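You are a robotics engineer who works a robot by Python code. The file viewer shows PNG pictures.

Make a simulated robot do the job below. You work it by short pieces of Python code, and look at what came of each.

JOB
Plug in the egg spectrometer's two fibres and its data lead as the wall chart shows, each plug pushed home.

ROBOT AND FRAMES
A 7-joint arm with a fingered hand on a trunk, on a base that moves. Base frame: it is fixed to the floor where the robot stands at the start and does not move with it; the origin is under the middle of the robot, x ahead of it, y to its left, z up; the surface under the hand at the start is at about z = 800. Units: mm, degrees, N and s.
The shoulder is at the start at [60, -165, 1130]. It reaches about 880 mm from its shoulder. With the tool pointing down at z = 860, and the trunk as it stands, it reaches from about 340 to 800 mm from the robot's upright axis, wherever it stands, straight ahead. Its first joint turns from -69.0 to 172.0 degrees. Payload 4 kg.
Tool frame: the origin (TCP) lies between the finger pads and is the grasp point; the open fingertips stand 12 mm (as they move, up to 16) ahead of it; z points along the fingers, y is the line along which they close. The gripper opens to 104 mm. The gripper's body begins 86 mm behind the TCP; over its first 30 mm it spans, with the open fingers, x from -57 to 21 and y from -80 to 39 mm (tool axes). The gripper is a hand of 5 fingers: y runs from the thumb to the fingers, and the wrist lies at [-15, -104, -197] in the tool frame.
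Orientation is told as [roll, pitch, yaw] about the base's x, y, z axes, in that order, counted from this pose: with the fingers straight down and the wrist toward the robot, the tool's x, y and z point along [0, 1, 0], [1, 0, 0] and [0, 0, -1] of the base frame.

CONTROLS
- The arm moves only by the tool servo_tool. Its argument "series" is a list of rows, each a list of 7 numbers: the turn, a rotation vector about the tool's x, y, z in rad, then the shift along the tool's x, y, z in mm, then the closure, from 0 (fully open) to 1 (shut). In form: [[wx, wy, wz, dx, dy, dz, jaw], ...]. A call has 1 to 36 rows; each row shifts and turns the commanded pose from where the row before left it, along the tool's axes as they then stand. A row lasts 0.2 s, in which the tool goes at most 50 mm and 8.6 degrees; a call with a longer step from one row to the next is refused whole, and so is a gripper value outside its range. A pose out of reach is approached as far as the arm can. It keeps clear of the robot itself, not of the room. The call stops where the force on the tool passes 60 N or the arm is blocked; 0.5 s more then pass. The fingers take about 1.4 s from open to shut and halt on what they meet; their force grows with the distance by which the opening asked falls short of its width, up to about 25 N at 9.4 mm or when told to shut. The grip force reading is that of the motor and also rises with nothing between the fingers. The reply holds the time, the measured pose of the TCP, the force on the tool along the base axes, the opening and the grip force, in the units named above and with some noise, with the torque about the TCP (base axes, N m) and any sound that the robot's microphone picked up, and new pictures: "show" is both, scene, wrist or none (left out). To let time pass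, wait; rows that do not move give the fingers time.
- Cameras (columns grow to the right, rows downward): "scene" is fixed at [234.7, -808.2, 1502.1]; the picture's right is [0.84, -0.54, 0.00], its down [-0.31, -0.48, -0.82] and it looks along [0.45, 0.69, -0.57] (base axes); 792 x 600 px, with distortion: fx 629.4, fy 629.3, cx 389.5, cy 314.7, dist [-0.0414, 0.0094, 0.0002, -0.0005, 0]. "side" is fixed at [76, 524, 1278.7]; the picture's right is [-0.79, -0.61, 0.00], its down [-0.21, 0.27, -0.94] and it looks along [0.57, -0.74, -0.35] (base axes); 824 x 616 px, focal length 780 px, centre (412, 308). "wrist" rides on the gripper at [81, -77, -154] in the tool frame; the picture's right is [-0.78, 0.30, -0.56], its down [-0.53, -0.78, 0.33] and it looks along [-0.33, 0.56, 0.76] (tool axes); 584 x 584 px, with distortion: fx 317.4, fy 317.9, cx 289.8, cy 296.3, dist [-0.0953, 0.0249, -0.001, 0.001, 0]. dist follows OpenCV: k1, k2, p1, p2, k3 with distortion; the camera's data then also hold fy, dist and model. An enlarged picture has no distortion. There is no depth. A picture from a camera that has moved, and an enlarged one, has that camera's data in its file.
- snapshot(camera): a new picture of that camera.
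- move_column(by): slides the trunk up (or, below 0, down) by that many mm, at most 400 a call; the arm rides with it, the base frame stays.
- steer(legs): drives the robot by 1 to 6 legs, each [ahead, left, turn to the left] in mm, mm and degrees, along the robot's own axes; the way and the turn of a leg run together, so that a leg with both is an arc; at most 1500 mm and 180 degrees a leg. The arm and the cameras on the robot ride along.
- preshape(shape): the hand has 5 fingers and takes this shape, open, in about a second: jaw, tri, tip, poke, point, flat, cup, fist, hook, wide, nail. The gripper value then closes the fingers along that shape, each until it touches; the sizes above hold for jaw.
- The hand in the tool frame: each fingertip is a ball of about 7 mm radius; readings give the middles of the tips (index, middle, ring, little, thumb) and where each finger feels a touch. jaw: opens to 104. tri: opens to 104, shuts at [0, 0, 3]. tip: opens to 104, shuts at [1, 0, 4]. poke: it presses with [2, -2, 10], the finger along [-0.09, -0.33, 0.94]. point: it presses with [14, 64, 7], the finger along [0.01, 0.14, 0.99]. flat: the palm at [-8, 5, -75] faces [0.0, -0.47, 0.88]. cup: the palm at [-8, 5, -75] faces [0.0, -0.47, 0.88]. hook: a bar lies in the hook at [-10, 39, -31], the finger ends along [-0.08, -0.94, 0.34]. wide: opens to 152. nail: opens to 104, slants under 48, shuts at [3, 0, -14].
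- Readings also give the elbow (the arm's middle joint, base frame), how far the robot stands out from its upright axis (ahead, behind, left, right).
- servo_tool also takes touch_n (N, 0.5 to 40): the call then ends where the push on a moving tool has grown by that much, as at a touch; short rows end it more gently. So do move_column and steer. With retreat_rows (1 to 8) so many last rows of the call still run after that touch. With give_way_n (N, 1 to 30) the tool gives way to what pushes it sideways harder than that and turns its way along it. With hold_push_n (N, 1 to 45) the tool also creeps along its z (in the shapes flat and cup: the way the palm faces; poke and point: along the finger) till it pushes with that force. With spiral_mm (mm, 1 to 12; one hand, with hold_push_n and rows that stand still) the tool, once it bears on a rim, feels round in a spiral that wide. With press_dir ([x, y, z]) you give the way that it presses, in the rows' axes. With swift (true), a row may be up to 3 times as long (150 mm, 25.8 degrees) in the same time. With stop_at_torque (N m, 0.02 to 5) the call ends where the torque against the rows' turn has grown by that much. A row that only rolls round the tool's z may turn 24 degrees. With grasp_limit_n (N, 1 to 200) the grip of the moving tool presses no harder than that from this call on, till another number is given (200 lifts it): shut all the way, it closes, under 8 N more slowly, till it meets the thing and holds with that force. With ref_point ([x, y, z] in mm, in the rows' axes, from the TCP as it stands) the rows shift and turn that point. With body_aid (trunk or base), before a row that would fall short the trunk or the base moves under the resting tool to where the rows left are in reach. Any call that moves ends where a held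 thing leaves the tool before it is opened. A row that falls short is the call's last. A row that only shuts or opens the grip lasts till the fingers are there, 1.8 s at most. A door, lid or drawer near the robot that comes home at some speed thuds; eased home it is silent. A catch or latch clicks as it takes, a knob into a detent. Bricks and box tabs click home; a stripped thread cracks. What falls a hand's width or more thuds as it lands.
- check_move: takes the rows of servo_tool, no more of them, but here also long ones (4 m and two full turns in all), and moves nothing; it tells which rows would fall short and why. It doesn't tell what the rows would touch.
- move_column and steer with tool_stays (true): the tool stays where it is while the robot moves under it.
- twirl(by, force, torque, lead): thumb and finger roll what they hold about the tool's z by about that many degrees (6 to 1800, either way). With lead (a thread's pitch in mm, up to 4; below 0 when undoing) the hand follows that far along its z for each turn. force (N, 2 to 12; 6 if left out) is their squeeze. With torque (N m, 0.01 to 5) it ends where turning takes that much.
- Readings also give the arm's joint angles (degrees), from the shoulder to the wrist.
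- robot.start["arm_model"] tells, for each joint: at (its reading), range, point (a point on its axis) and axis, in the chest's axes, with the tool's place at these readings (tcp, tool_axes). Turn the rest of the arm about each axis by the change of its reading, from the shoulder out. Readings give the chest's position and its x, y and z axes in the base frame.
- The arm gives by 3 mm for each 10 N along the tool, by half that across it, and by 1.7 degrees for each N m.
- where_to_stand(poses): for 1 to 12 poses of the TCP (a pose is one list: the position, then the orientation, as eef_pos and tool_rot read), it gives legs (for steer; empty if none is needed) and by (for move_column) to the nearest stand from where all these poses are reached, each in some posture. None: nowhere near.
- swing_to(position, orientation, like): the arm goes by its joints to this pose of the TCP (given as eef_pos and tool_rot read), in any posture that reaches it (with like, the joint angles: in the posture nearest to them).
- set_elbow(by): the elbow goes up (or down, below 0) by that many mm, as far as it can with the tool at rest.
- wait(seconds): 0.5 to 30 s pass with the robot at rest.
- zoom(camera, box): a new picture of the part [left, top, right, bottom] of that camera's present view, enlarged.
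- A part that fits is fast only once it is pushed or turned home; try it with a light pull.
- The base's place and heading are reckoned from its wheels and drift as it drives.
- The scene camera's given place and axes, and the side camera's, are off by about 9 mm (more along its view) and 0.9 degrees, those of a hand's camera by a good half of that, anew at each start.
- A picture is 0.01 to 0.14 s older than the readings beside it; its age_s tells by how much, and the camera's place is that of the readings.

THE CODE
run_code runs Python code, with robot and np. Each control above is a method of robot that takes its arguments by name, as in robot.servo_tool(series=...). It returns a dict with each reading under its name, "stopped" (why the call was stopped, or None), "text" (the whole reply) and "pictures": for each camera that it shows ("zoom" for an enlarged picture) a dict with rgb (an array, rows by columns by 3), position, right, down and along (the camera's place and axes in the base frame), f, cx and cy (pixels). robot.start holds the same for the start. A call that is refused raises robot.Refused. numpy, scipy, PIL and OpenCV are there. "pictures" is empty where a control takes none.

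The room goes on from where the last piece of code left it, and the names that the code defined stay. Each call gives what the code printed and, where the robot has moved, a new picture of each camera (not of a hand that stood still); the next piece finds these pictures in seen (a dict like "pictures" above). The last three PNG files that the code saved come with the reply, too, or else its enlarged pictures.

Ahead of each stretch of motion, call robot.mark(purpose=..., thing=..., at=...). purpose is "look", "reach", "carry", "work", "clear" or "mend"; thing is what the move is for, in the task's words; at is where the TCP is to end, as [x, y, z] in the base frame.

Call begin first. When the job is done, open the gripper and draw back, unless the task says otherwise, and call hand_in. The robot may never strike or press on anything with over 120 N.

Request:
begin()

```text
The code runs in /workdir/runs/start0.
time: 0.0
eef_pos: [486.9, 113.6, 1086.3]
tool_rot: [0.1, 0.1, 0.1]
ft_force: [0.0, -0.5, 0.2]
wrist_torque: [0.03, -0.01, 0.02]
opening: 104.0
finger_force: 0.1
shape: jaw
fingertips: [[6.2, 57.9, 2.8], [-11.1, 58.9, 3.5], [-28.2, 59.2, 0.0], [-43.3, 56.9, -18.7], [0.3, -58.7, 1.1]]
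joint angles: [96.7, 9.6, -69.9, 103.3, -117.4, 109.0, -96.3]
elbow: [397.9, -203.4, 1176.4]
trunk travel left (down, up): [-625.0, 285.0]
robot x, y, heading: [-1.7, -1.9, 0.2]
stands out: [562.0, 240.0, 240.0, 267.0]
chest position: [3.4, -0.6, 1129.9]
chest axes: [[1.0, 0.0, -0.0028], [0.0, 1.0, 0.0009], [0.0028, -0.0009, 1.0]]
at 0 s; pictures: scene, wrist, side
```

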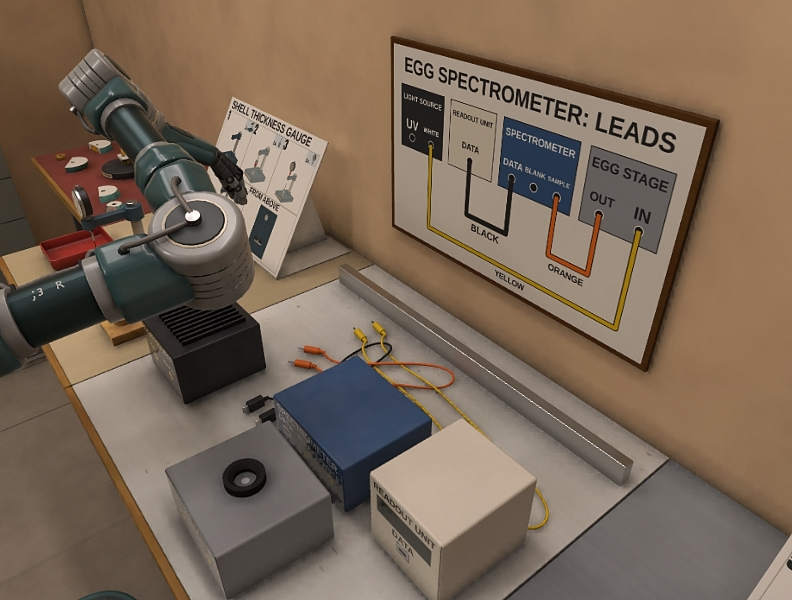

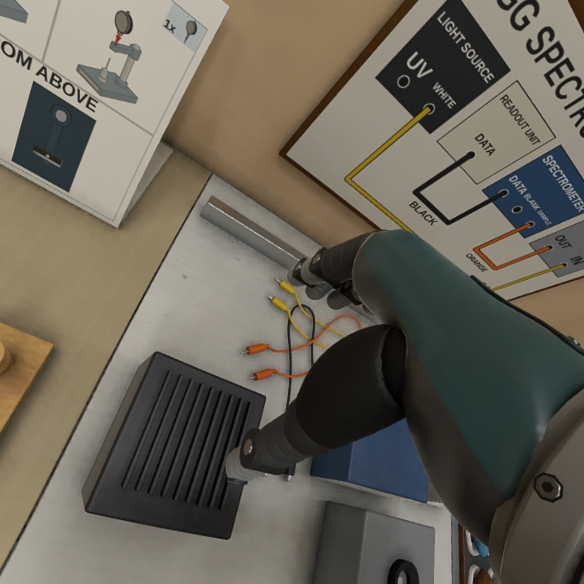

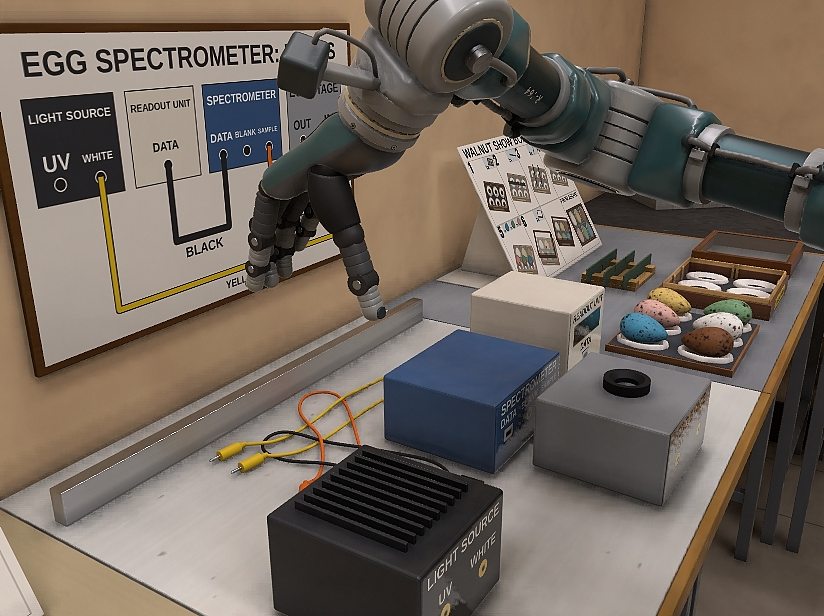

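```python
import numpy as np, cv2, json
from PIL import Image
print(robot.start.keys())
for k,v in robot.start.items():
    if k not in('pictures','text'): print(k,v)
for c,p in robot.start['pictures'].items():
    print(c,{k:(v if k!='rgb' else v.shape) for k,v in p.items()})
r=robot.zoom(camera='scene',box=[380,20,730,380]); 
Image.fromarray(r['pictures']['zoom']['rgb']).save('z1.png')
print({k:(v if k!='rgb' else v.shape) for k,v in r['pictures']['zoom'].items()})
r=robot.zoom(camera='scene',box=[230,300,470,480]); 
Image.fromarray(r['pictures']['zoom']['rgb']).save('z2.png')
r=robot.zoom(camera='side',box=[190,360,470,570]); 
Image.fromarray(r['pictures']['zoom']['rgb']).save('z3.png')
```

```text
dict_keys(['stopped', 'text', 'time', 'eef_pos', 'tool_rot', 'ft_force', 'wrist_torque', 'opening', 'finger_force', 'shape', 'fingertips', 'joint angles', 'elbow', 'trunk travel left (down, up)', 'robot x, y, heading', 'stands out', 'chest position', 'chest axes', 'pictures', 'arm_model'])
stopped None
time 0.0
eef_pos [486.9, 113.6, 1086.3]
tool_rot [0.1, 0.1, 0.1]
ft_force [0.0, -0.5, 0.2]
wrist_torque [0.03, -0.01, 0.02]
opening 104.0
finger_force 0.1
shape jaw
fingertips [[6.2, 57.9, 2.8], [-11.1, 58.9, 3.5], [-28.2, 59.2, 0.0], [-43.3, 56.9, -18.7], [0.3, -58.7, 1.1]]
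joint angles [96.7, 9.6, -69.9, 103.3, -117.4, 109.0, -96.3]
elbow [397.9, -203.4, 1176.4]
trunk travel left (down, up) [-625.0, 285.0]
robot x, y, heading [-1.7, -1.9, 0.2]
stands out [562.0, 240.0, 240.0, 267.0]
chest position [3.4, -0.6, 1129.9]
chest axes [[1.0, 0.0, -0.0028], [0.0, 1.0, 0.0009], [0.0028, -0.0009, 1.0]]
arm_model {'at': [96.71, 9.56, -69.94, 103.3, -117.43, 109.02, -96.32], 'range': [[-66.0, 170.0], [-23.0, 147.0], [-147.0, 147.0], [2.0, 144.0], [-164.0, 164.0], [-115.0, 115.0], [-172.0, 172.0]], 'point': [[56.8, -93.9, 0.2], [56.8, -163.9, 0.2], [156.7, -180.9, 12.3], [392.0, -201.8, 47.5], [399.8, -104.5, 84.4], [375.0, 100.0, 154.4], [408.3, 99.9, 110.6]], 'axis': [[0.0, -1.0, 0.0009], [0.1196, -0.0009, -0.9928], [0.979, -0.1659, 0.1181], [-0.1689, -0.3374, 0.9261], [-0.1144, 0.9399, 0.3216], [-0.7911, 0.1096, -0.6017], [0.6053, -0.0008, -0.796]], 'slides': [False, False, False, False, False, False, False], 'tcp': [480.3, 114.8, -42.4], 'tool_axes': [[0.0001, 1.0, -0.0009], [1.0, -0.0001, 0.0044], [0.0044, -0.0009, -1.0]]}
scene {'position': array([ 234.7, -808.2, 1502.1]), 'right': array([ 0.8393, -0.5436,  0.    ]), 'down': array([-0.3109, -0.4801, -0.8203]), 'along': array([ 0.4459,  0.6885, -0.572 ]), 'f': 629.4, 'cx': 389.5, 'cy': 314.7, 'fy': 629.3, 'dist': array([-0.0414,  0.0094,  0.0002, -0.0005,  0.    ]), 'model': 'radial', 'age_s': 0.032, 'rgb': (600, 792, 3)}
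wrist {'position': array([ 410.1,  193.7, 1239.2]), 'right': array([ 0.2967, -0.7771,  0.5551]), 'down': array([-0.7774, -0.5341, -0.3322]), 'along': array([ 0.5547, -0.3329, -0.7625]), 'f': 317.4, 'cx': 289.8, 'cy': 296.3, 'fy': 317.9, 'dist': array([-0.0953,  0.0249, -0.001 ,  0.001 ,  0.    ]), 'model': 'radial', 'age_s': 0.025, 'rgb': (584, 584, 3)}
side {'position': array([  76. ,  524. , 1278.7]), 'right': array([-0.7908, -0.612 ,  0.    ]), 'down': array([-0.2118,  0.2736, -0.9382]), 'along': array([ 0.5742, -0.742 , -0.346 ]), 'f': 780.3, 'cx': 412.0, 'cy': 308.0, 'age_s': 0.045, 'rgb': (616, 824, 3)}
{'position': array([ 234.7, -808.2, 1502.1]), 'right': array([ 0.8393, -0.5436,  0.    ]), 'down': array([-0.3109, -0.4801, -0.8203]), 'along': array([ 0.4459,  0.6885, -0.572 ]), 'f': 1029.8, 'cx': 119.3, 'cy': 492.2, 'age_s': 0.032, 'rgb': (600, 792, 3)}
at 0 s; pictures: z1.png, z2.png, z3.png
```

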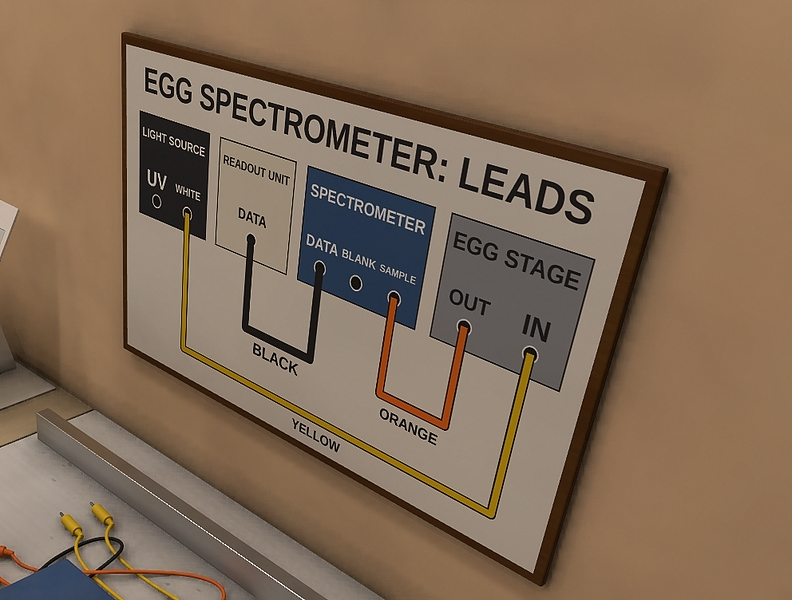

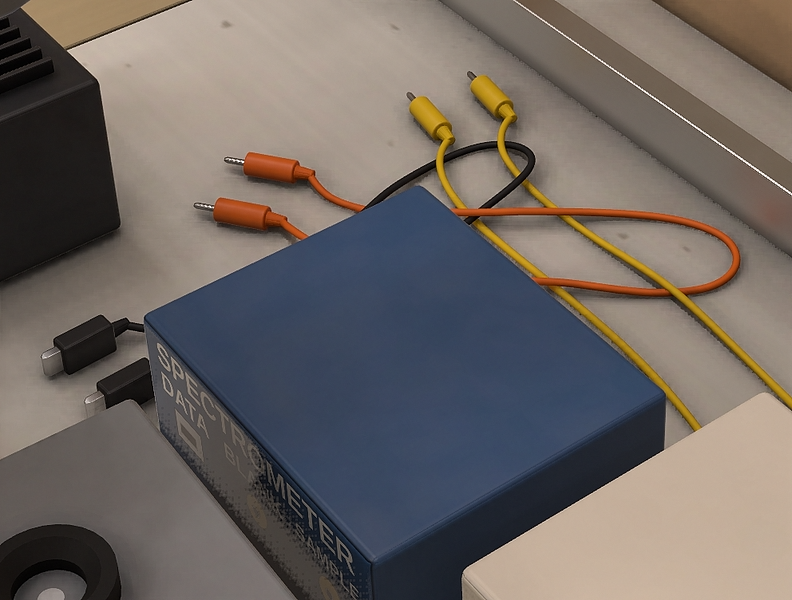

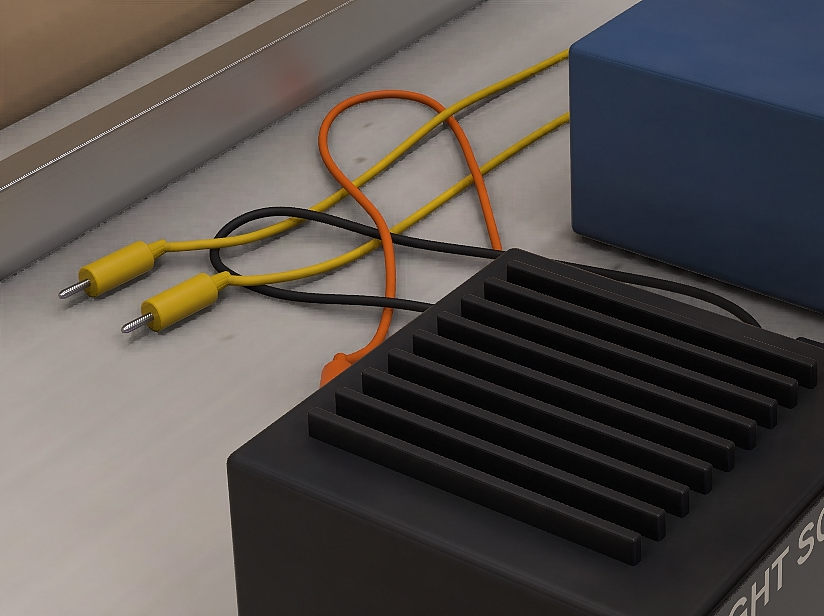

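```python
def Z(cam,box,name):
    r=robot.zoom(camera=cam,box=box); p=r['pictures']['zoom']
    Image.fromarray(p['rgb']).save(name); return p
ZS={}
ZS['a']=Z('scene',[335,305,465,405],'z1.png')
ZS['b']=Z('side',[240,380,380,485],'z2.png')
ZS['c']=Z('wrist',[230,265,370,405],'z3.png')
```

```text
at 0 s; pictures: z1.png, z2.png, z3.png
```

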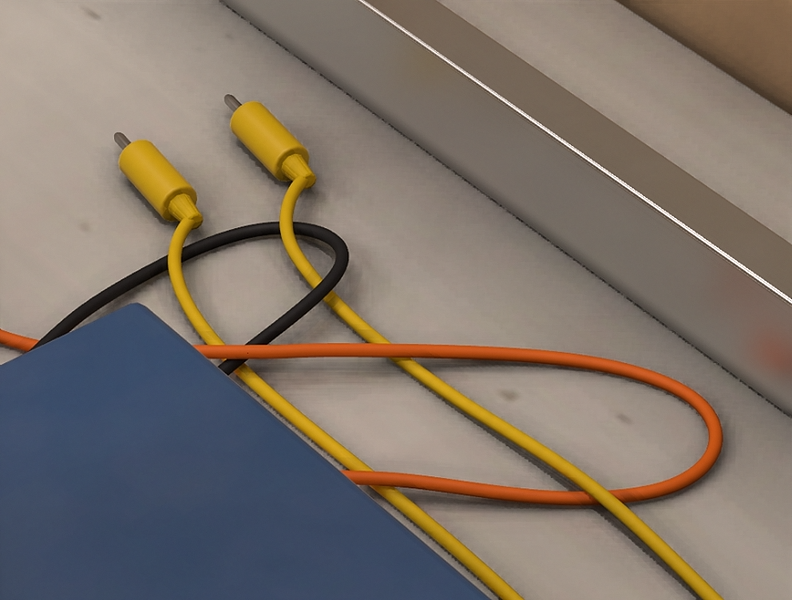

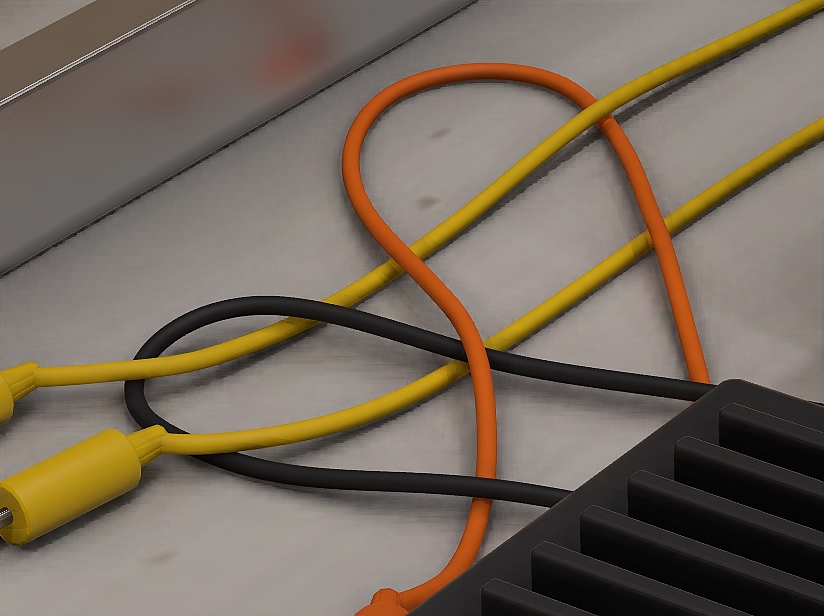

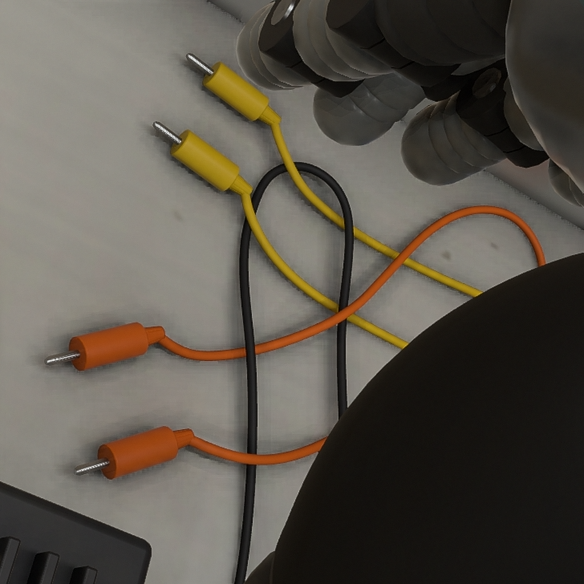

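```python
ZS['d']=Z('side',[400,490,560,616],'z1.png')
ZS['e']=Z('side',[470,290,730,510],'z2.png')
ZS['f']=Z('scene',[150,380,560,600],'z3.png')
```

```text
at 0 s; pictures: z1.png, z2.png, z3.png
```

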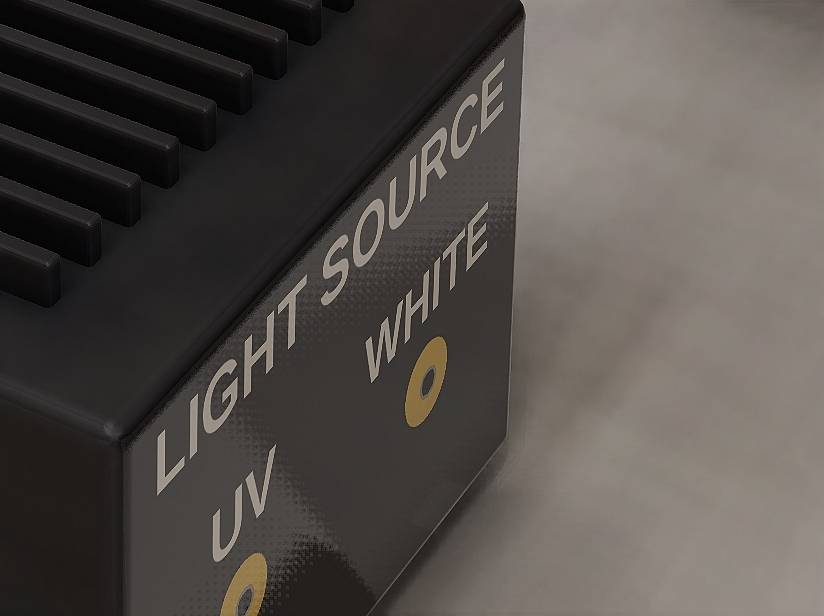

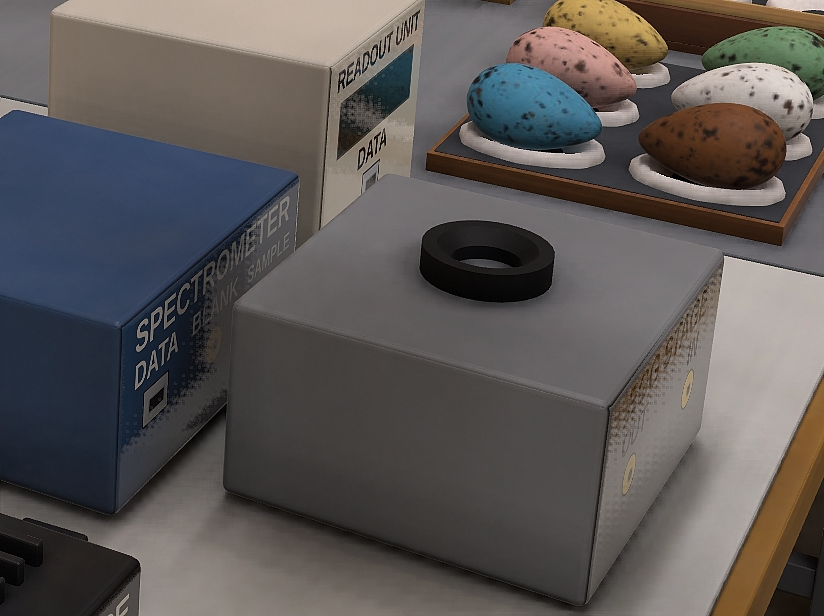

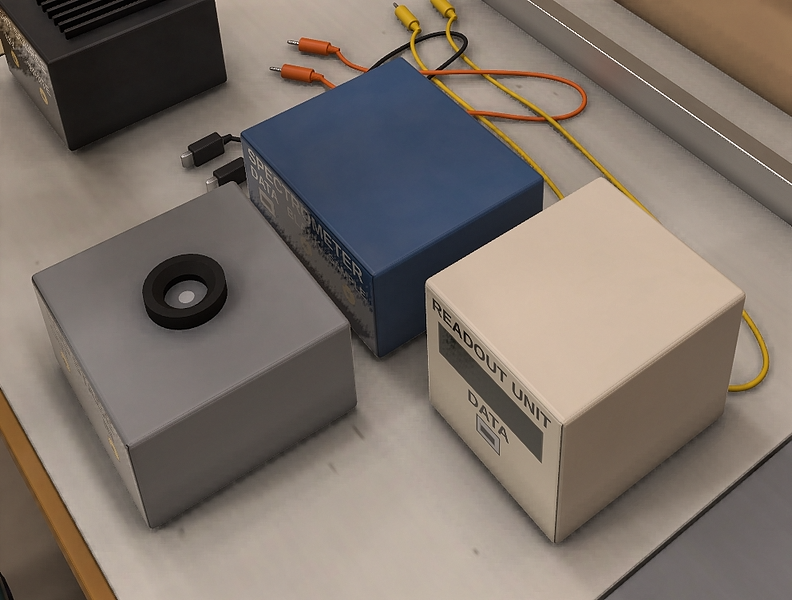

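```python
from scipy.spatial.transform import Rotation as Rot
from scipy.optimize import least_squares
S0=robot.start['pictures']
def camR(p): return np.array([p['right'],p['down'],p['along']],float)
def ray(p,u,v):
    fy=p.get('fy',p['f'])
    if p.get('dist') is not None:
        K=np.array([[p['f'],0,p['cx']],[0,fy,p['cy']],[0,0,1.]])
        x,y=cv2.undistortPointsIter(np.array([[[u,v]]],float),K,np.array(p['dist'],float),None,None,(3,50,1e-9))[0,0]
    else: x,y=(u-p['cx'])/p['f'],(v-p['cy'])/fy
    d=camR(p).T@np.array([x,y,1.]); return np.array(p['position'],float),d/np.linalg.norm(d)
def proj(p,X):
    X=np.atleast_2d(X).astype(float); c=(X-p['position'])@camR(p).T
    x,y=c[:,0]/c[:,2],c[:,1]/c[:,2]
    if p.get('dist') is not None:
        k1,k2,p1,p2,k3=p['dist']; r2=x*x+y*y; s=1+k1*r2+k2*r2**2+k3*r2**3
        x,y=x*s+2*p1*x*y+p2*(r2+2*x*x), y*s+p1*(r2+2*y*y)+2*p2*x*y
    return np.stack([p['f']*x+p['cx'],p.get('fy',p['f'])*y+p['cy']],1)
def onz(p,u,v,z):
    o,d=ray(p,u,v); return o+d*(z-o[2])/d[2]
def tri(*obs):
    A=np.zeros((3,3));b=np.zeros(3);rs=[]
    for p,u,v in obs:
        o,d=ray(p,u,v);M=np.eye(3)-np.outer(d,d);A+=M;b+=M@o;rs.append((o,M))
    X=np.linalg.solve(A,b); return X,[round(float(np.linalg.norm(M@(X-o))),1) for o,M in rs]
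np.set_printoptions(precision=1,suppress=True,linewidth=150)
e,f=ZS['e'],ZS['f']
print('stage top FL',tri((e,607,406),(f,32,277)))
print('stage top FR',tri((e,724,253),(f,128,447)))
print('stage top BL',tri((e,234,303),(f,234,181)))
print('stage top BR',tri((e,386,173),(f,349,321)))
print('spec top FL',tri((e,120,326),(f,241,133)))
print('spec top FR',tri((e,298,175),(f,373,276)))
print('spec top BR',tri((e,12,111),(f,543,178)))
print('readout top FL',tri((e,331,66),(f,426,281)))
print('readout top BL',tri((e,52,9),(f,602,177)))
print('stage bot FL',onz(e,587,606,800),'BL',onz(e,224,490,800),'FR',onz(f,151,528,800),onz(e,700,440,800),'BR',onz(f,357,407,800))
print('spec bot FL',onz(e,115,514,800),'FR',onz(f,379,358,800))
print('readout bot FR',onz(f,556,544,800),'FL',onz(f,429,403,800),'BR',onz(f,724,415,800))
print('light bot FR',onz(f,72,151,800),onz(ZS['d'],506,445,800),'BR',onz(f,227,82,800))
a,b,c=ZS['a'],ZS['b'],ZS['c']
print('ytip1',tri((a,228,98),(c,188,56)),'ytip2',tri((a,118,135),(c,155,124)))
print('otip1',tri((f,288,42),(c,46,362)),'otip2',tri((f,270,69),(c,77,471)))
print('black',onz(f,183,160,806),onz(f,208,184,806))
```

```text
stage top FL (array([ 293.6, -193.5,  880.2]), [4.6, 4.6])
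stage top FR (array([ 302.5, -351.1,  879.8]), [4.4, 4.4])
stage top BL (array([ 443.1, -182.6,  880. ]), [3.5, 3.5])
stage top BR (array([ 452.9, -340.5,  879.9]), [3.4, 3.4])
spec top FL (array([ 468.8, -137.6,  880. ]), [3.3, 3.3])
spec top FR (array([ 484.5, -315.5,  879. ]), [3.3, 3.3])
spec top BR (array([ 634.5, -301.9,  878.3]), [2.4, 2.4])
readout top FL (array([ 496.2, -365.3,  914.7]), [3.1, 3.1])
readout top BL (array([ 646.1, -352.8,  914.8]), [2.4, 2.4])
stage bot FL [ 294.2 -187.5  800. ] BL [ 442.2 -175.8  800. ] FR [ 298.5 -355.8  800. ] [ 301.4 -335.2  800. ] BR [ 446.9 -349.   800. ]
spec bot FL [ 467.9 -133.1  800. ] FR [ 479.2 -322.4  800. ]
readout bot FR [ 502.1 -500.   800. ] FL [ 489.5 -372.8  800. ] BR [ 650.9 -488.5  800. ]
light bot FR [365.4   3.  800. ] [368.3  16.6 800. ] BR [512.9  15.9 800. ]
ytip1 (array([745.1,  40.9, 796.8]), [0.9, 0.9]) ytip2 (array([705.1,  42.4, 796.9]), [1.0, 1.0])
otip1 (array([589. ,  44.3, 796.3]), [1.3, 1.3]) otip2 (array([557.6,  16.5, 796.4]), [1.9, 1.9])
black [438.5 -64.9 806. ] [ 444.8 -102.5  806. ]
at 0 s; pictures: none, as the robot has not moved
```

```python
import time
ZS['g']=Z('scene',[225,355,357,455],'z1.png')
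ZS['h']=Z('scene',[345,490,477,590],'z2.png')
ZS['i']=Z('side',[480,370,617,473],'z3.png')
```

```text
at 0 s; pictures: z1.png, z2.png, z3.png
```

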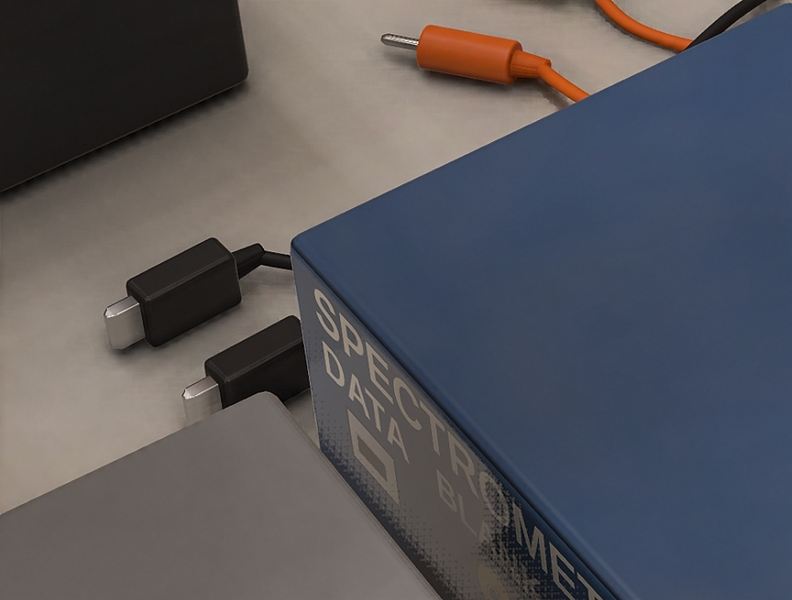

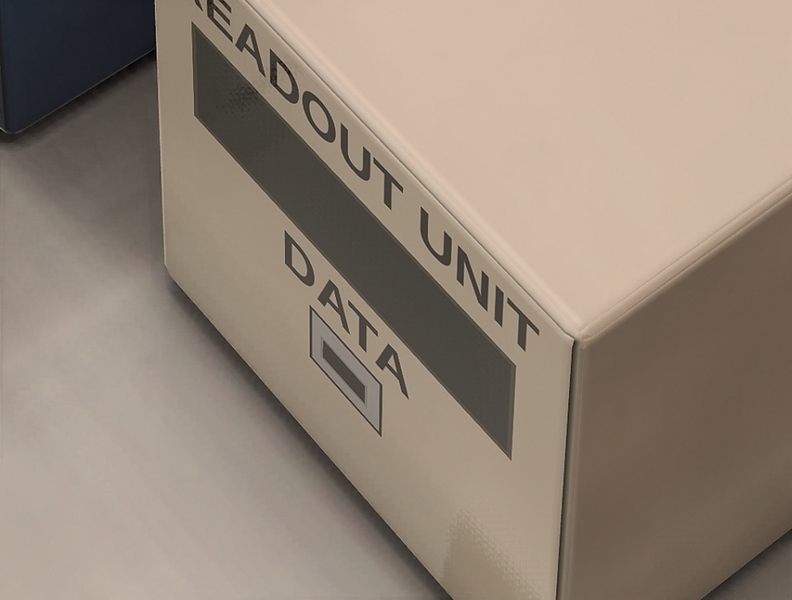

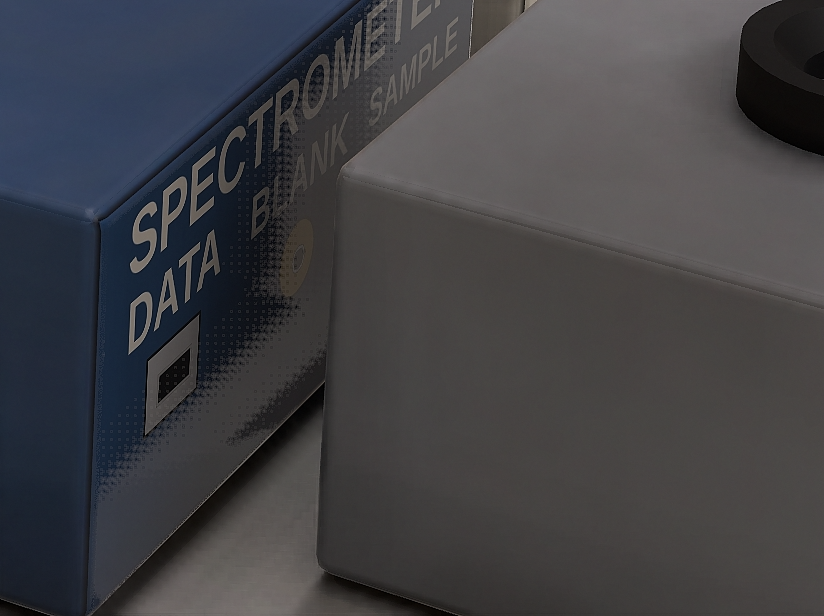

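```python
ZS['j']=Z('side',[620,385,757,513],'z1.png')
ZS['k']=Z('wrist',[240,400,400,560],'z2.png')
ZS['l']=Z('scene',[130,440,290,600],'z3.png')
```

```text
at 0 s; pictures: z1.png, z2.png, z3.png
```

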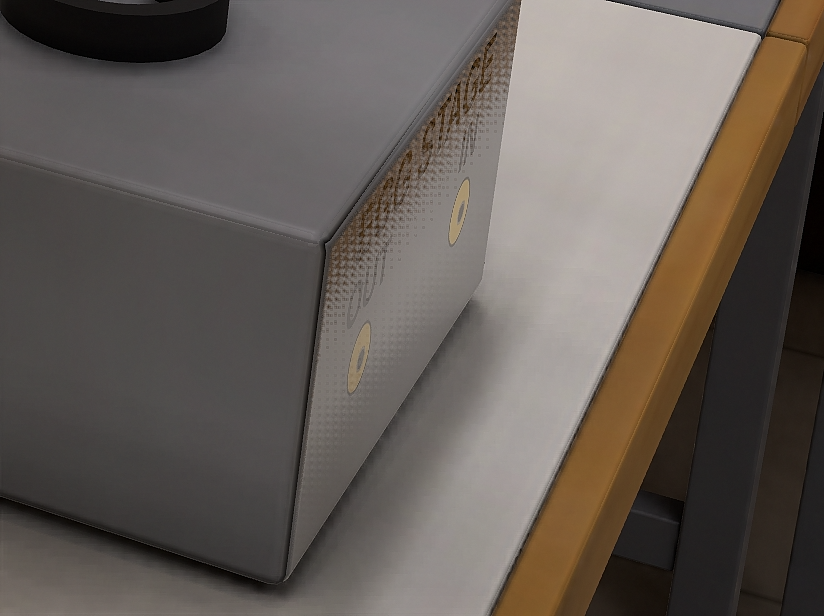

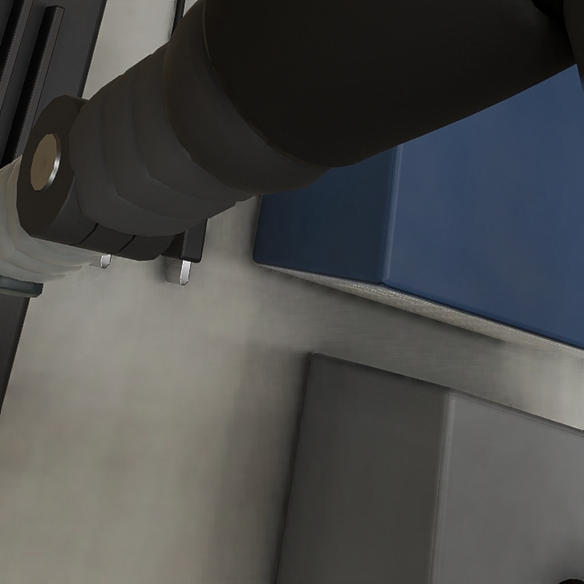

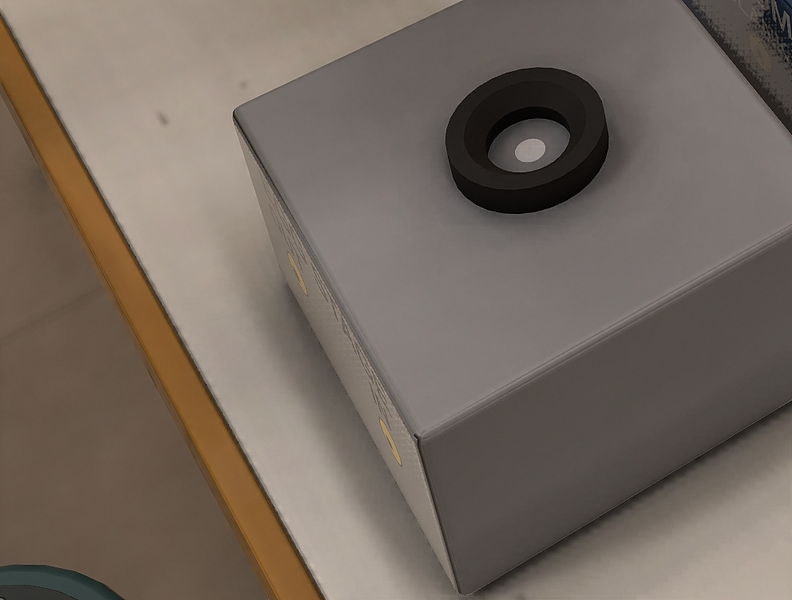

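```python
ZS['m']=Z('scene',[385,70,585,290],'z1.png')
ZS['n']=Z('side',[10,80,310,330],'z2.png')
ZS['o']=Z('wrist',[330,20,584,274],'z3.png')
try:
    import mujoco; print('has')
except Exception as ex: print(ex)
import os; print(os.cpu_count())
```

```text
has
2
at 0 s; pictures: z1.png, z2.png, z3.png
```

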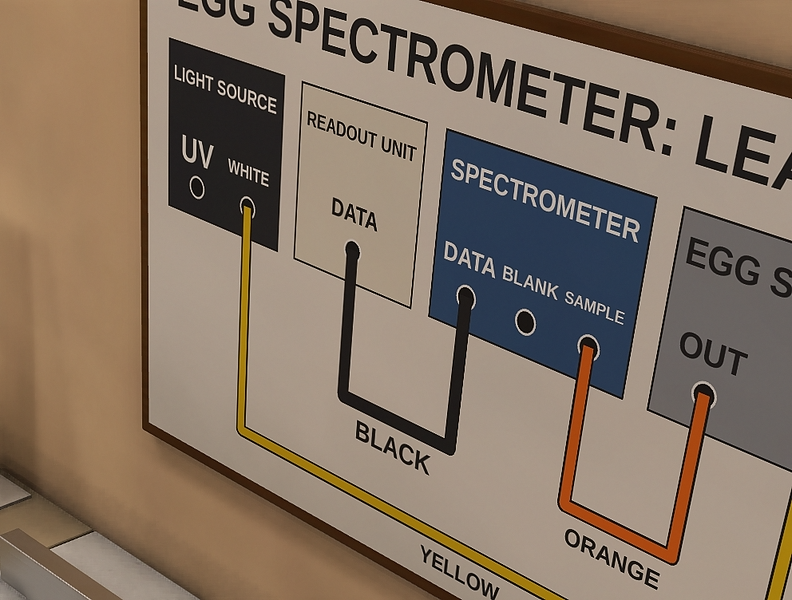

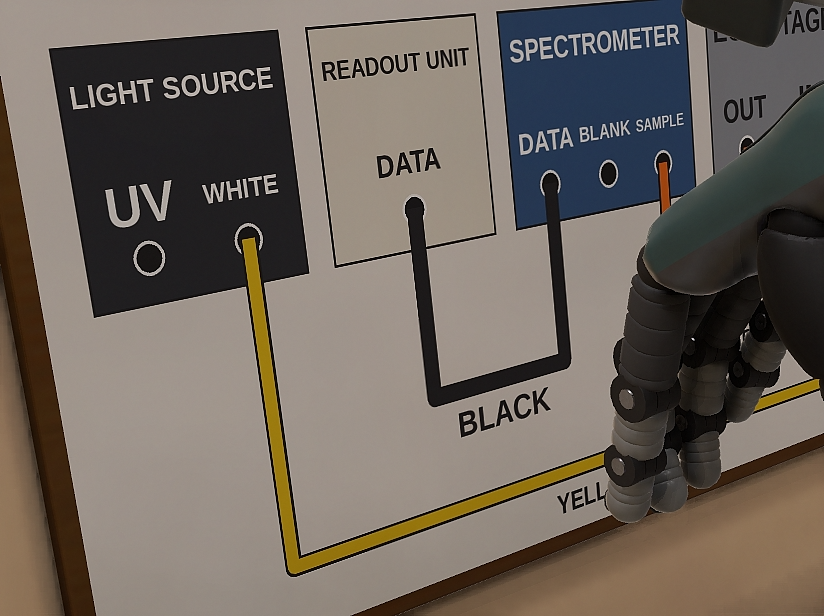

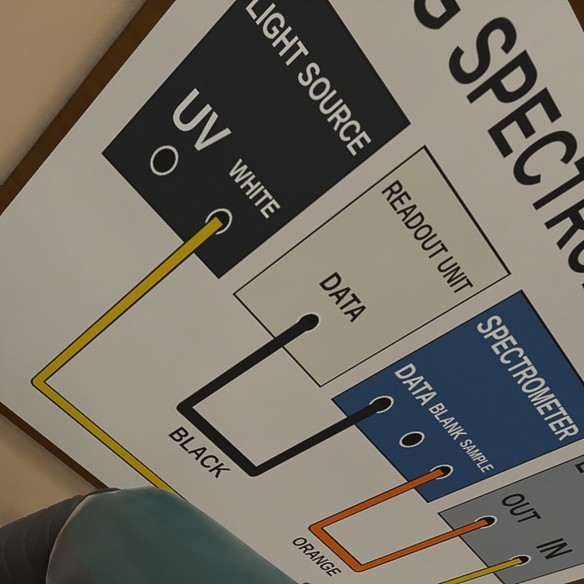

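```python
ZS['p']=Z('side',[200,130,460,330],'z1.png')
ZS['q']=Z('scene',[150,110,282,210],'z2.png')
ZS['r']=Z('wrist',[160,160,400,400],'z3.png')
R0=np.array([[0,1,0],[1,0,0],[0,0,-1.]]).T
def rpy2R(rpy): return Rot.from_euler('xyz',rpy,degrees=True).as_matrix()@R0
def R2rpy(R): return Rot.from_matrix(R@R0.T).as_euler('xyz',degrees=True)
def pose(r): return np.array(r['eef_pos'],float),rpy2R(r['tool_rot'])
P,R=pose(robot.start)
tips=P+np.array(robot.start['fingertips'])@R.T
print(tips); print(proj(ZS['p'],tips)); print(proj(ZS['q'],tips)); print(proj(ZS['r'],tips))
```

```text
[[ 544.8  119.9 1083.4]
 [ 545.8  102.6 1082.7]
 [ 546.1   85.5 1086.1]
 [ 543.9   70.4 1104.8]
 [ 428.2  113.8 1085.3]]
[[198.7 447.7]
 [244.6 434. ]
 [289.1 407. ]
 [330.9 331.2]
 [549.5 525.6]]
[[534.5 494.4]
 [562.7 518.1]
 [586.6 528.1]
 [591.8 484.3]
 [115.7 596.6]]
[[354.  285.5]
 [397.3 315.8]
 [446.5 341.4]
 [526.5 354.3]
 [229.4 720. ]]
at 0 s; pictures: z1.png, z2.png, z3.png
```

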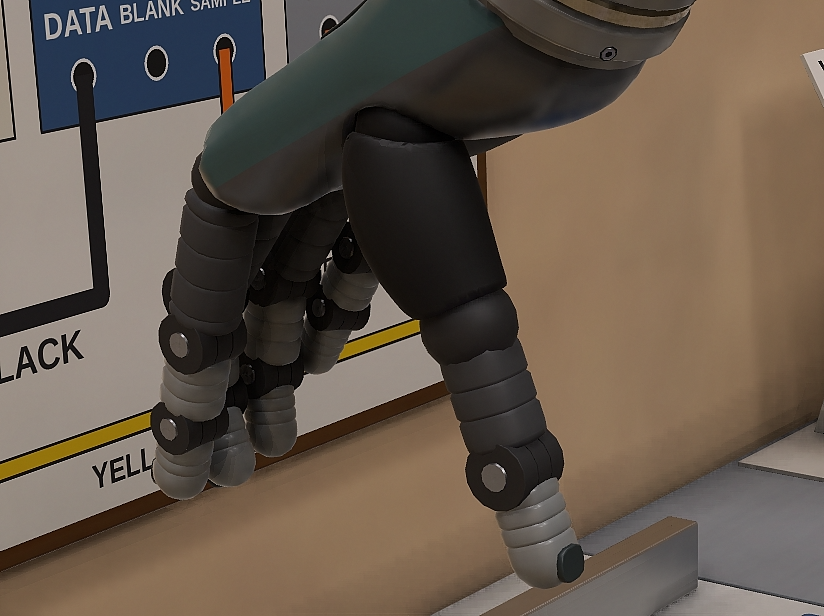

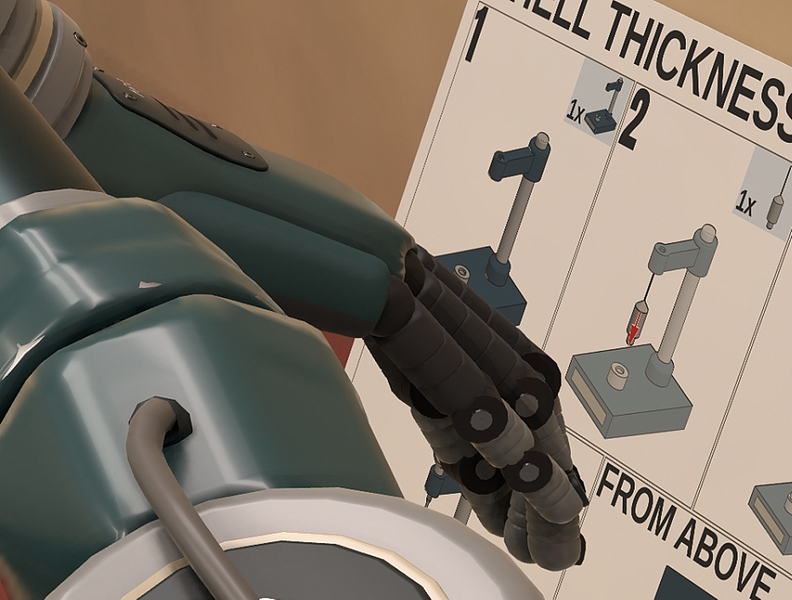

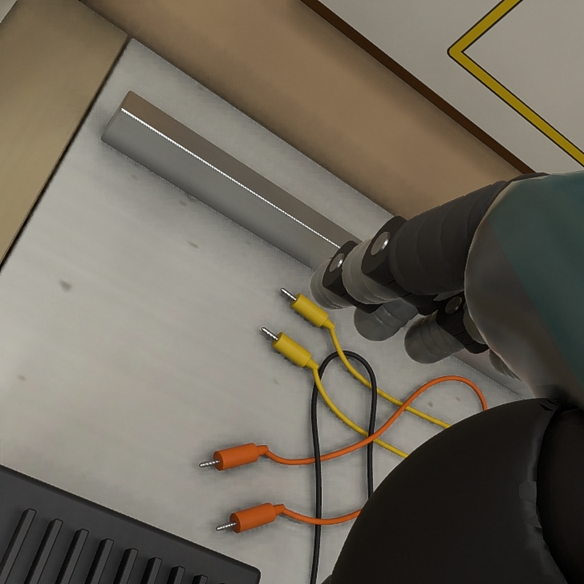

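```python
CAMOF={}
def tag(p,cam,r=None):
    p['cam']=cam
    if cam=='wrist': p['tool']=pose(r)
    return p
for k,cam in dict(a='scene',b='side',c='wrist',d='side',e='side',f='scene',g='scene',h='scene',i='side',j='side',k='wrist',l='scene',m='scene',n='side',o='wrist',p='side',q='scene',r='wrist').items(): tag(ZS[k],cam,robot.start)
for cam in S0: tag(S0[cam],cam,robot.start)
CORR={c:np.zeros(6) for c in('scene','side','wrist')}
def cor(p,C=None):
    # correction in the camera's own axes: rotation (deg), shift (mm)
    d=(C or CORR)[p['cam']]; Rc=camR(p).T
    U,_,Vt=np.linalg.svd(Rc); Rc=U@Vt
    q=dict(p); q['position']=np.array(p['position'])+Rc@d[3:]
    Rn=Rc@Rot.from_rotvec(np.radians(d[:3])).as_matrix()
    q['right'],q['down'],q['along']=Rn.T; return q
OBS={
'uv':dict(m=(197,187),n=(149,258),o=(164,160)),'blank':dict(m=(525,322),n=(608,174),o=(412,439)),
'ltl':dict(m=(169,38),n=(49,49)),'ltr':dict(m=(285,75),n=(278,30),o=(410,124)),'lbl':dict(m=(168,205),n=(94,317),o=(102,153)),
'lbr':dict(m=(278,251),n=(309,273),o=(220,279)),'rtl':dict(m=(302,82),n=(306,28),o=(425,147)),'rtr':dict(m=(427,122),n=(475,14),o=(510,273)),
'rbl':dict(m=(294,259),n=(335,267),o=(234,294)),'rbr':dict(m=(411,307),n=(496,234),o=(320,386)),'sbl':dict(m=(429,316),n=(516,229),o=(332,399)),
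's1':dict(a=(508,396),b=(427,203),c=(448,256)),'s2':dict(a=(624,418),b=(439,133),c=(494,246)),'s3':dict(a=(86,227),b=(160,557),c=(179,215)),'s4':dict(a=(94,15),r=(194,244)),
'y1':dict(a=(228,98),c=(189,57)),'y2':dict(a=(118,135),c=(156,125)),'o2':dict(g=(383,39),c=(78,470)),
'OUT':dict(j=(360,357),l=(298,275)),'IN':dict(j=(459,212),l=(390,441)),'sDATA':dict(g=(374,459),i=(174,376)),
'stFL':dict(j=(321,243),l=(237,113)),'stBL':dict(i=(345,172),g=(272,396),k=(449,393)),'spFL':dict(i=(92,215),g=(296,243),k=(386,282)),
}
KN=[(tips[0],'p',(181,472)),(tips[1],'p',(229,462)),(tips[2],'p',(272,432)),(tips[3],'p',(322,352)),(tips[4],'p',(541,558)),
    (tips[0],'r',(335,283)),(tips[1],'r',(378,317)),(tips[2],'r',(428,340))]
def BA(OBS,KN,extra=None):
    names=list(OBS); X0=np.array([tri(*[(cor(ZS[k]),*uv) for k,uv in OBS[n].items()])[0] for n in names])
    def res(x):
        C={c:x[6*i:6*i+6] for i,c in enumerate(('scene','side','wrist'))}; X=x[18:].reshape(-1,3); out=[]; cc={}
        g=lambda k: cc.setdefault(k,cor(ZS[k],C)) if k not in cc else cc[k]
        for n,Xn in zip(names,X):
            for k,uv in OBS[n].items(): out+=list((proj(g(k),Xn)[0]-uv)/1.5)
        for Xk,k,uv in KN: out+=list((proj(g(k),Xk)[0]-uv)/6)
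        for c,s in (('scene',1),('side',1),('wrist',.55)): out+=list(C[c][:3]/(.55*s))+list(C[c][3:]/(np.array([4,4,7])*s))
        if extra: out+=extra(dict(zip(names,X)))
        return np.array(out)
    s=least_squares(res,np.r_[CORR['scene'],CORR['side'],CORR['wrist'],X0.ravel()],loss='soft_l1')
    for i,c in enumerate(('scene','side','wrist')): CORR[c]=s.x[6*i:6*i+6]
    return dict(zip(names,s.x[18:].reshape(-1,3))),s
def ex(X):
    o=[(X[k][2]-X['s1'][2])/.5 for k in('s2','s3','s4')]+[(X['s1'][2]-800)/5]
    o+=[(X[k][2]-X['stFL'][2])/.5 for k in('stBL','spFL')]+[(X['OUT'][2]-X['IN'][2])/.3,(X['ltl'][2]-X['rtr'][2])/.5,(X['lbl'][2]-X['sbl'][2])/.5]
    return o
LM,s=BA(OBS,KN,ex)
np.set_printoptions(precision=2)
print(CORR, np.sqrt(np.mean(s.fun**2)))
for n in LM: print(n,LM[n],tri(*[(cor(ZS[k]),*uv) for k,uv in OBS[n].items()])[1])
for Xk,k,uv in KN: print(k,proj(cor(ZS[k]),Xk)[0]-uv)
```

```text
{'scene': array([-0.  , -0.02,  0.51,  3.88, -4.68,  4.82]), 'side': array([ 0.23,  0.31,  0.24,  0.23, -3.85,  0.33]), 'wrist': array([-0.08,  0.38,  0.22,  3.55, -0.15,  0.  ])} 0.4474420565035842
uv [ 874.98   94.21 1122.19] [0.1, 0.1, 0.1]
blank [ 899.72 -186.71 1121.82] [0.1, 0.1, 0.2]
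ltl [ 872.3   123.57 1211.73] [0.2, 0.2]
ltr [ 881.82   14.01 1211.83] [0.2, 0.1, 0.1]
lbl [ 872.09  123.76 1102.09] [0.1, 0.1, 0.2]
lbr [ 882.06   13.83 1102.05] [0.3, 0.5, 0.3]
rtl [ 882.91   -1.33 1211.59] [0.2, 0.4, 0.3]
rtr [ 891.99 -101.97 1211.64] [0.0, 0.3, 0.3]
rbl [ 883.42   -1.15 1101.99] [0.3, 0.2, 0.3]
rbr [ 892.38 -102.12 1102.18] [0.4, 0.6, 0.4]
sbl [ 893.72 -116.82 1102.11] [0.2, 0.2, 0.1]
s1 [ 739.34 -127.43  798.36] [0.2, 0.2, 0.4]
s2 [ 761.24 -153.85  798.36] [0.0, 0.2, 0.2]
s3 [677.91   9.92 798.4 ] [0.0, 0.1, 0.1]
s4 [738.58 109.24 798.25] [0.1, 0.1]
y1 [745.17  35.46 805.08] [0.4, 0.4]
y2 [705.57  37.34 805.38] [0.5, 0.5]
o2 [559.37  13.37 805.71] [0.3, 0.3]
OUT [ 295.29 -232.97  841.63] [0.0, 0.0]
IN [ 299.64 -312.74  841.66] [0.1, 0.1]
sDATA [ 470.29 -173.99  840.96] [0.1, 0.1]
stFL [ 295.36 -194.78  887.58] [0.1, 0.1]
stBL [ 443.27 -186.89  887.45] [0.3, 0.2, 0.3]
spFL [ 470.43 -142.48  888.05] [0.7, 0.6, 0.5]
p [2.88 1.89]
p [ 0.89 -2.25]
p [2.37 0.24]
p [-5.99  4.15]
p [-5.52 -5.87]
r [1.68 1.87]
r [ 2.43 -1.96]
r [1.77 0.41]
at 0 s; pictures: none, as the robot has not moved
```

```python
np.set_printoptions(precision=1)
C_=lambda k: cor(ZS[k])
TZ=798.4
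print('table edge (white/wood)',onz(C_('j'),760,36,TZ),onz(C_('j'),495,610,TZ),onz(C_('l'),30,50,TZ),onz(C_('l'),325,598,TZ))
print('wood outer',onz(C_('j'),806,45,TZ),onz(C_('l'),0,62,TZ))
for n,(k,u,v) in dict(stFR=('l',419,438),stBR=('f',349,321),spFR=('f',373,276),spBR=('f',543,178),spBL=('f',402,57),spBL2=('g',788,5)).items(): print(n,onz(C_(k),u,v,887.6))
print('readout',tri((C_('e'),331,66),(C_('f'),426,281)),tri((C_('e'),52,9),(C_('f'),602,177)))
for n,(k,u,v) in dict(FR=('h',580,338),BR=('f',744,293)).items(): print(n,onz(C_(k),u,v,922.5))
# black plug
print('B1 tip top',onz(C_('g'),105,311,TZ+15),'tip bottom',onz(C_('g'),112,347,TZ+3))
print('B1 body bottom front near',onz(C_('g'),156,347,TZ),'bottom rear near',onz(C_('g'),240,302,TZ))
for h in (16,18,20): print(h,'top front near',onz(C_('g'),144,300,TZ+h),'top front far',onz(C_('g'),127,281,TZ+h),'top rear near',onz(C_('g'),233,255,TZ+h),'rear far',onz(C_('g'),216,238,TZ+h),'relief end',onz(C_('g'),261,252,TZ+h/2))
print('B2',onz(C_('g'),218,381,TZ+18),onz(C_('g'),205,361,TZ+18),onz(C_('g'),294,316,TZ+18),onz(C_('k'),185,277,TZ+9),onz(C_('k'),104,262,TZ+9))
c=C_('c')
for n,pts in dict(Y1=[(188,56),(212,73),(262,110),(277,120)],Y2=[(155,124),(180,141),(232,180),(248,191)],O1=[(46,362),(78,355),(143,337),(163,333)],O2=[(77,471),(107,463),(172,442),(192,436)]).items():
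    Q=np.array([onz(c,u,v,TZ+7) for u,v in pts]); print(n,Q.tolist().__repr__()[:0],Q[:,:2].round(1).tolist(),np.linalg.norm(np.diff(Q,axis=0),axis=1),np.degrees(np.arctan2(*(Q[0]-Q[2])[[1,0]])))
print('dia',np.linalg.norm(onz(c,108,328,TZ+7)-onz(c,116,363,TZ+7)))
d=C_('d'); print('light FL top',tri((d,115,435),(cor(S0['wrist']),81,511)),'FR top',tri((d,521,3),(cor(S0['wrist']),227,556)))
print('light FRb',onz(C_('f'),72,151,TZ),'BRb',onz(C_('f'),227,82,TZ),onz(d,506,445,TZ))
print('rail',onz(C_('r'),103,138,TZ),onz(cor(S0['scene']),620,486,TZ))
print('yellow loop',onz(C_('f'),768,360,TZ+2),onz(C_('f'),732,388,TZ+2))
```

```text
table edge (white/wood) [ 287.  -552.2  798.4] [ 255.9 -220.5  798.4] [242.9 -26.7 798.4] [ 266.  -324.   798.4]
wood outer [ 274.8 -554.   798.4] [231.2 -26.7 798.4]
stFR [ 303.1 -350.7  887.6]
stBR [ 452.5 -341.9  887.6]
spFR [ 483.6 -318.1  887.6]
spBR [ 631.6 -306.5  887.6]
spBL [ 618.6 -129.5  887.6]
spBL2 [ 616.4 -129.   887.6]
readout (array([ 494.8, -368.4,  923.7]), [0.0, 0.0]) (array([ 643.2, -357.1,  924. ]), [0.6, 0.6])
FR [ 505.3 -495.7  922.5]
BR [ 652.9 -483.4  922.5]
B1 tip top [443.9 -58.5 813.4] tip bottom [443.6 -59.7 801.4]
B1 body bottom front near [454.4 -63.1 798.4] bottom rear near [480.4 -59.4 798.4]
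16 top front near [454.  -61.4 814.4] top front far [453.1 -51.9 814.4] top rear near [481.  -58.2 814.4] rear far [479.9 -49.4 814.4] relief end [490.6 -52.7 806.4]
18 top front near [453.3 -63.6 816.4] top front far [452.5 -54.1 816.4] top rear near [480.3 -60.4 816.4] rear far [479.2 -51.6 816.4] relief end [490.3 -53.8 807.4]
20 top front near [452.7 -65.7 818.4] top front far [451.8 -56.3 818.4] top rear near [479.6 -62.6 818.4] rear far [478.5 -53.7 818.4] relief end [489.9 -54.9 808.4]
B2 [ 457.3 -102.7  816.4] [457.5 -94.  816.4] [484.  -91.3 816.4] [ 452.2 -105.1  807.4] [445.7 -64.  807.4]
Y1  [[744.3, 36.3], [744.1, 22.9], [743.1, -5.9], [743.3, -14.6]] [13.4 28.8  8.6] 88.32262824822195
Y2  [[704.9, 38.0], [704.7, 24.7], [702.8, -4.1], [702.6, -13.0]] [13.3 28.9  8.9] 87.149397132461
O1  [[589.8, 40.8], [598.5, 30.2], [618.4, 8.2], [624.3, 0.8]] [13.7 29.7  9.4] 131.2076203841438
O2  [[559.4, 13.4], [567.4, 3.4], [586.8, -18.8], [592.9, -26.1]] [12.8 29.6  9.5] 130.4033730511215
dia 13.69467871138394
light FL top (array([357.3, 148.6, 901.4]), [0.5, 0.5]) FR top (array([362. ,  14.7, 908.2]), [5.6, 5.6])
light FRb [372.8  14.7 798.4] BRb [521.1  26.  798.4] [372.3   4.5 798.4]
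rail [770.  201.8 798.4] [ 829.6 -491.3  798.4]
yellow loop [ 711.2 -468.8  800.4] [ 674.  -471.8  800.4]
at 0 s; pictures: none, as the robot has not moved
```

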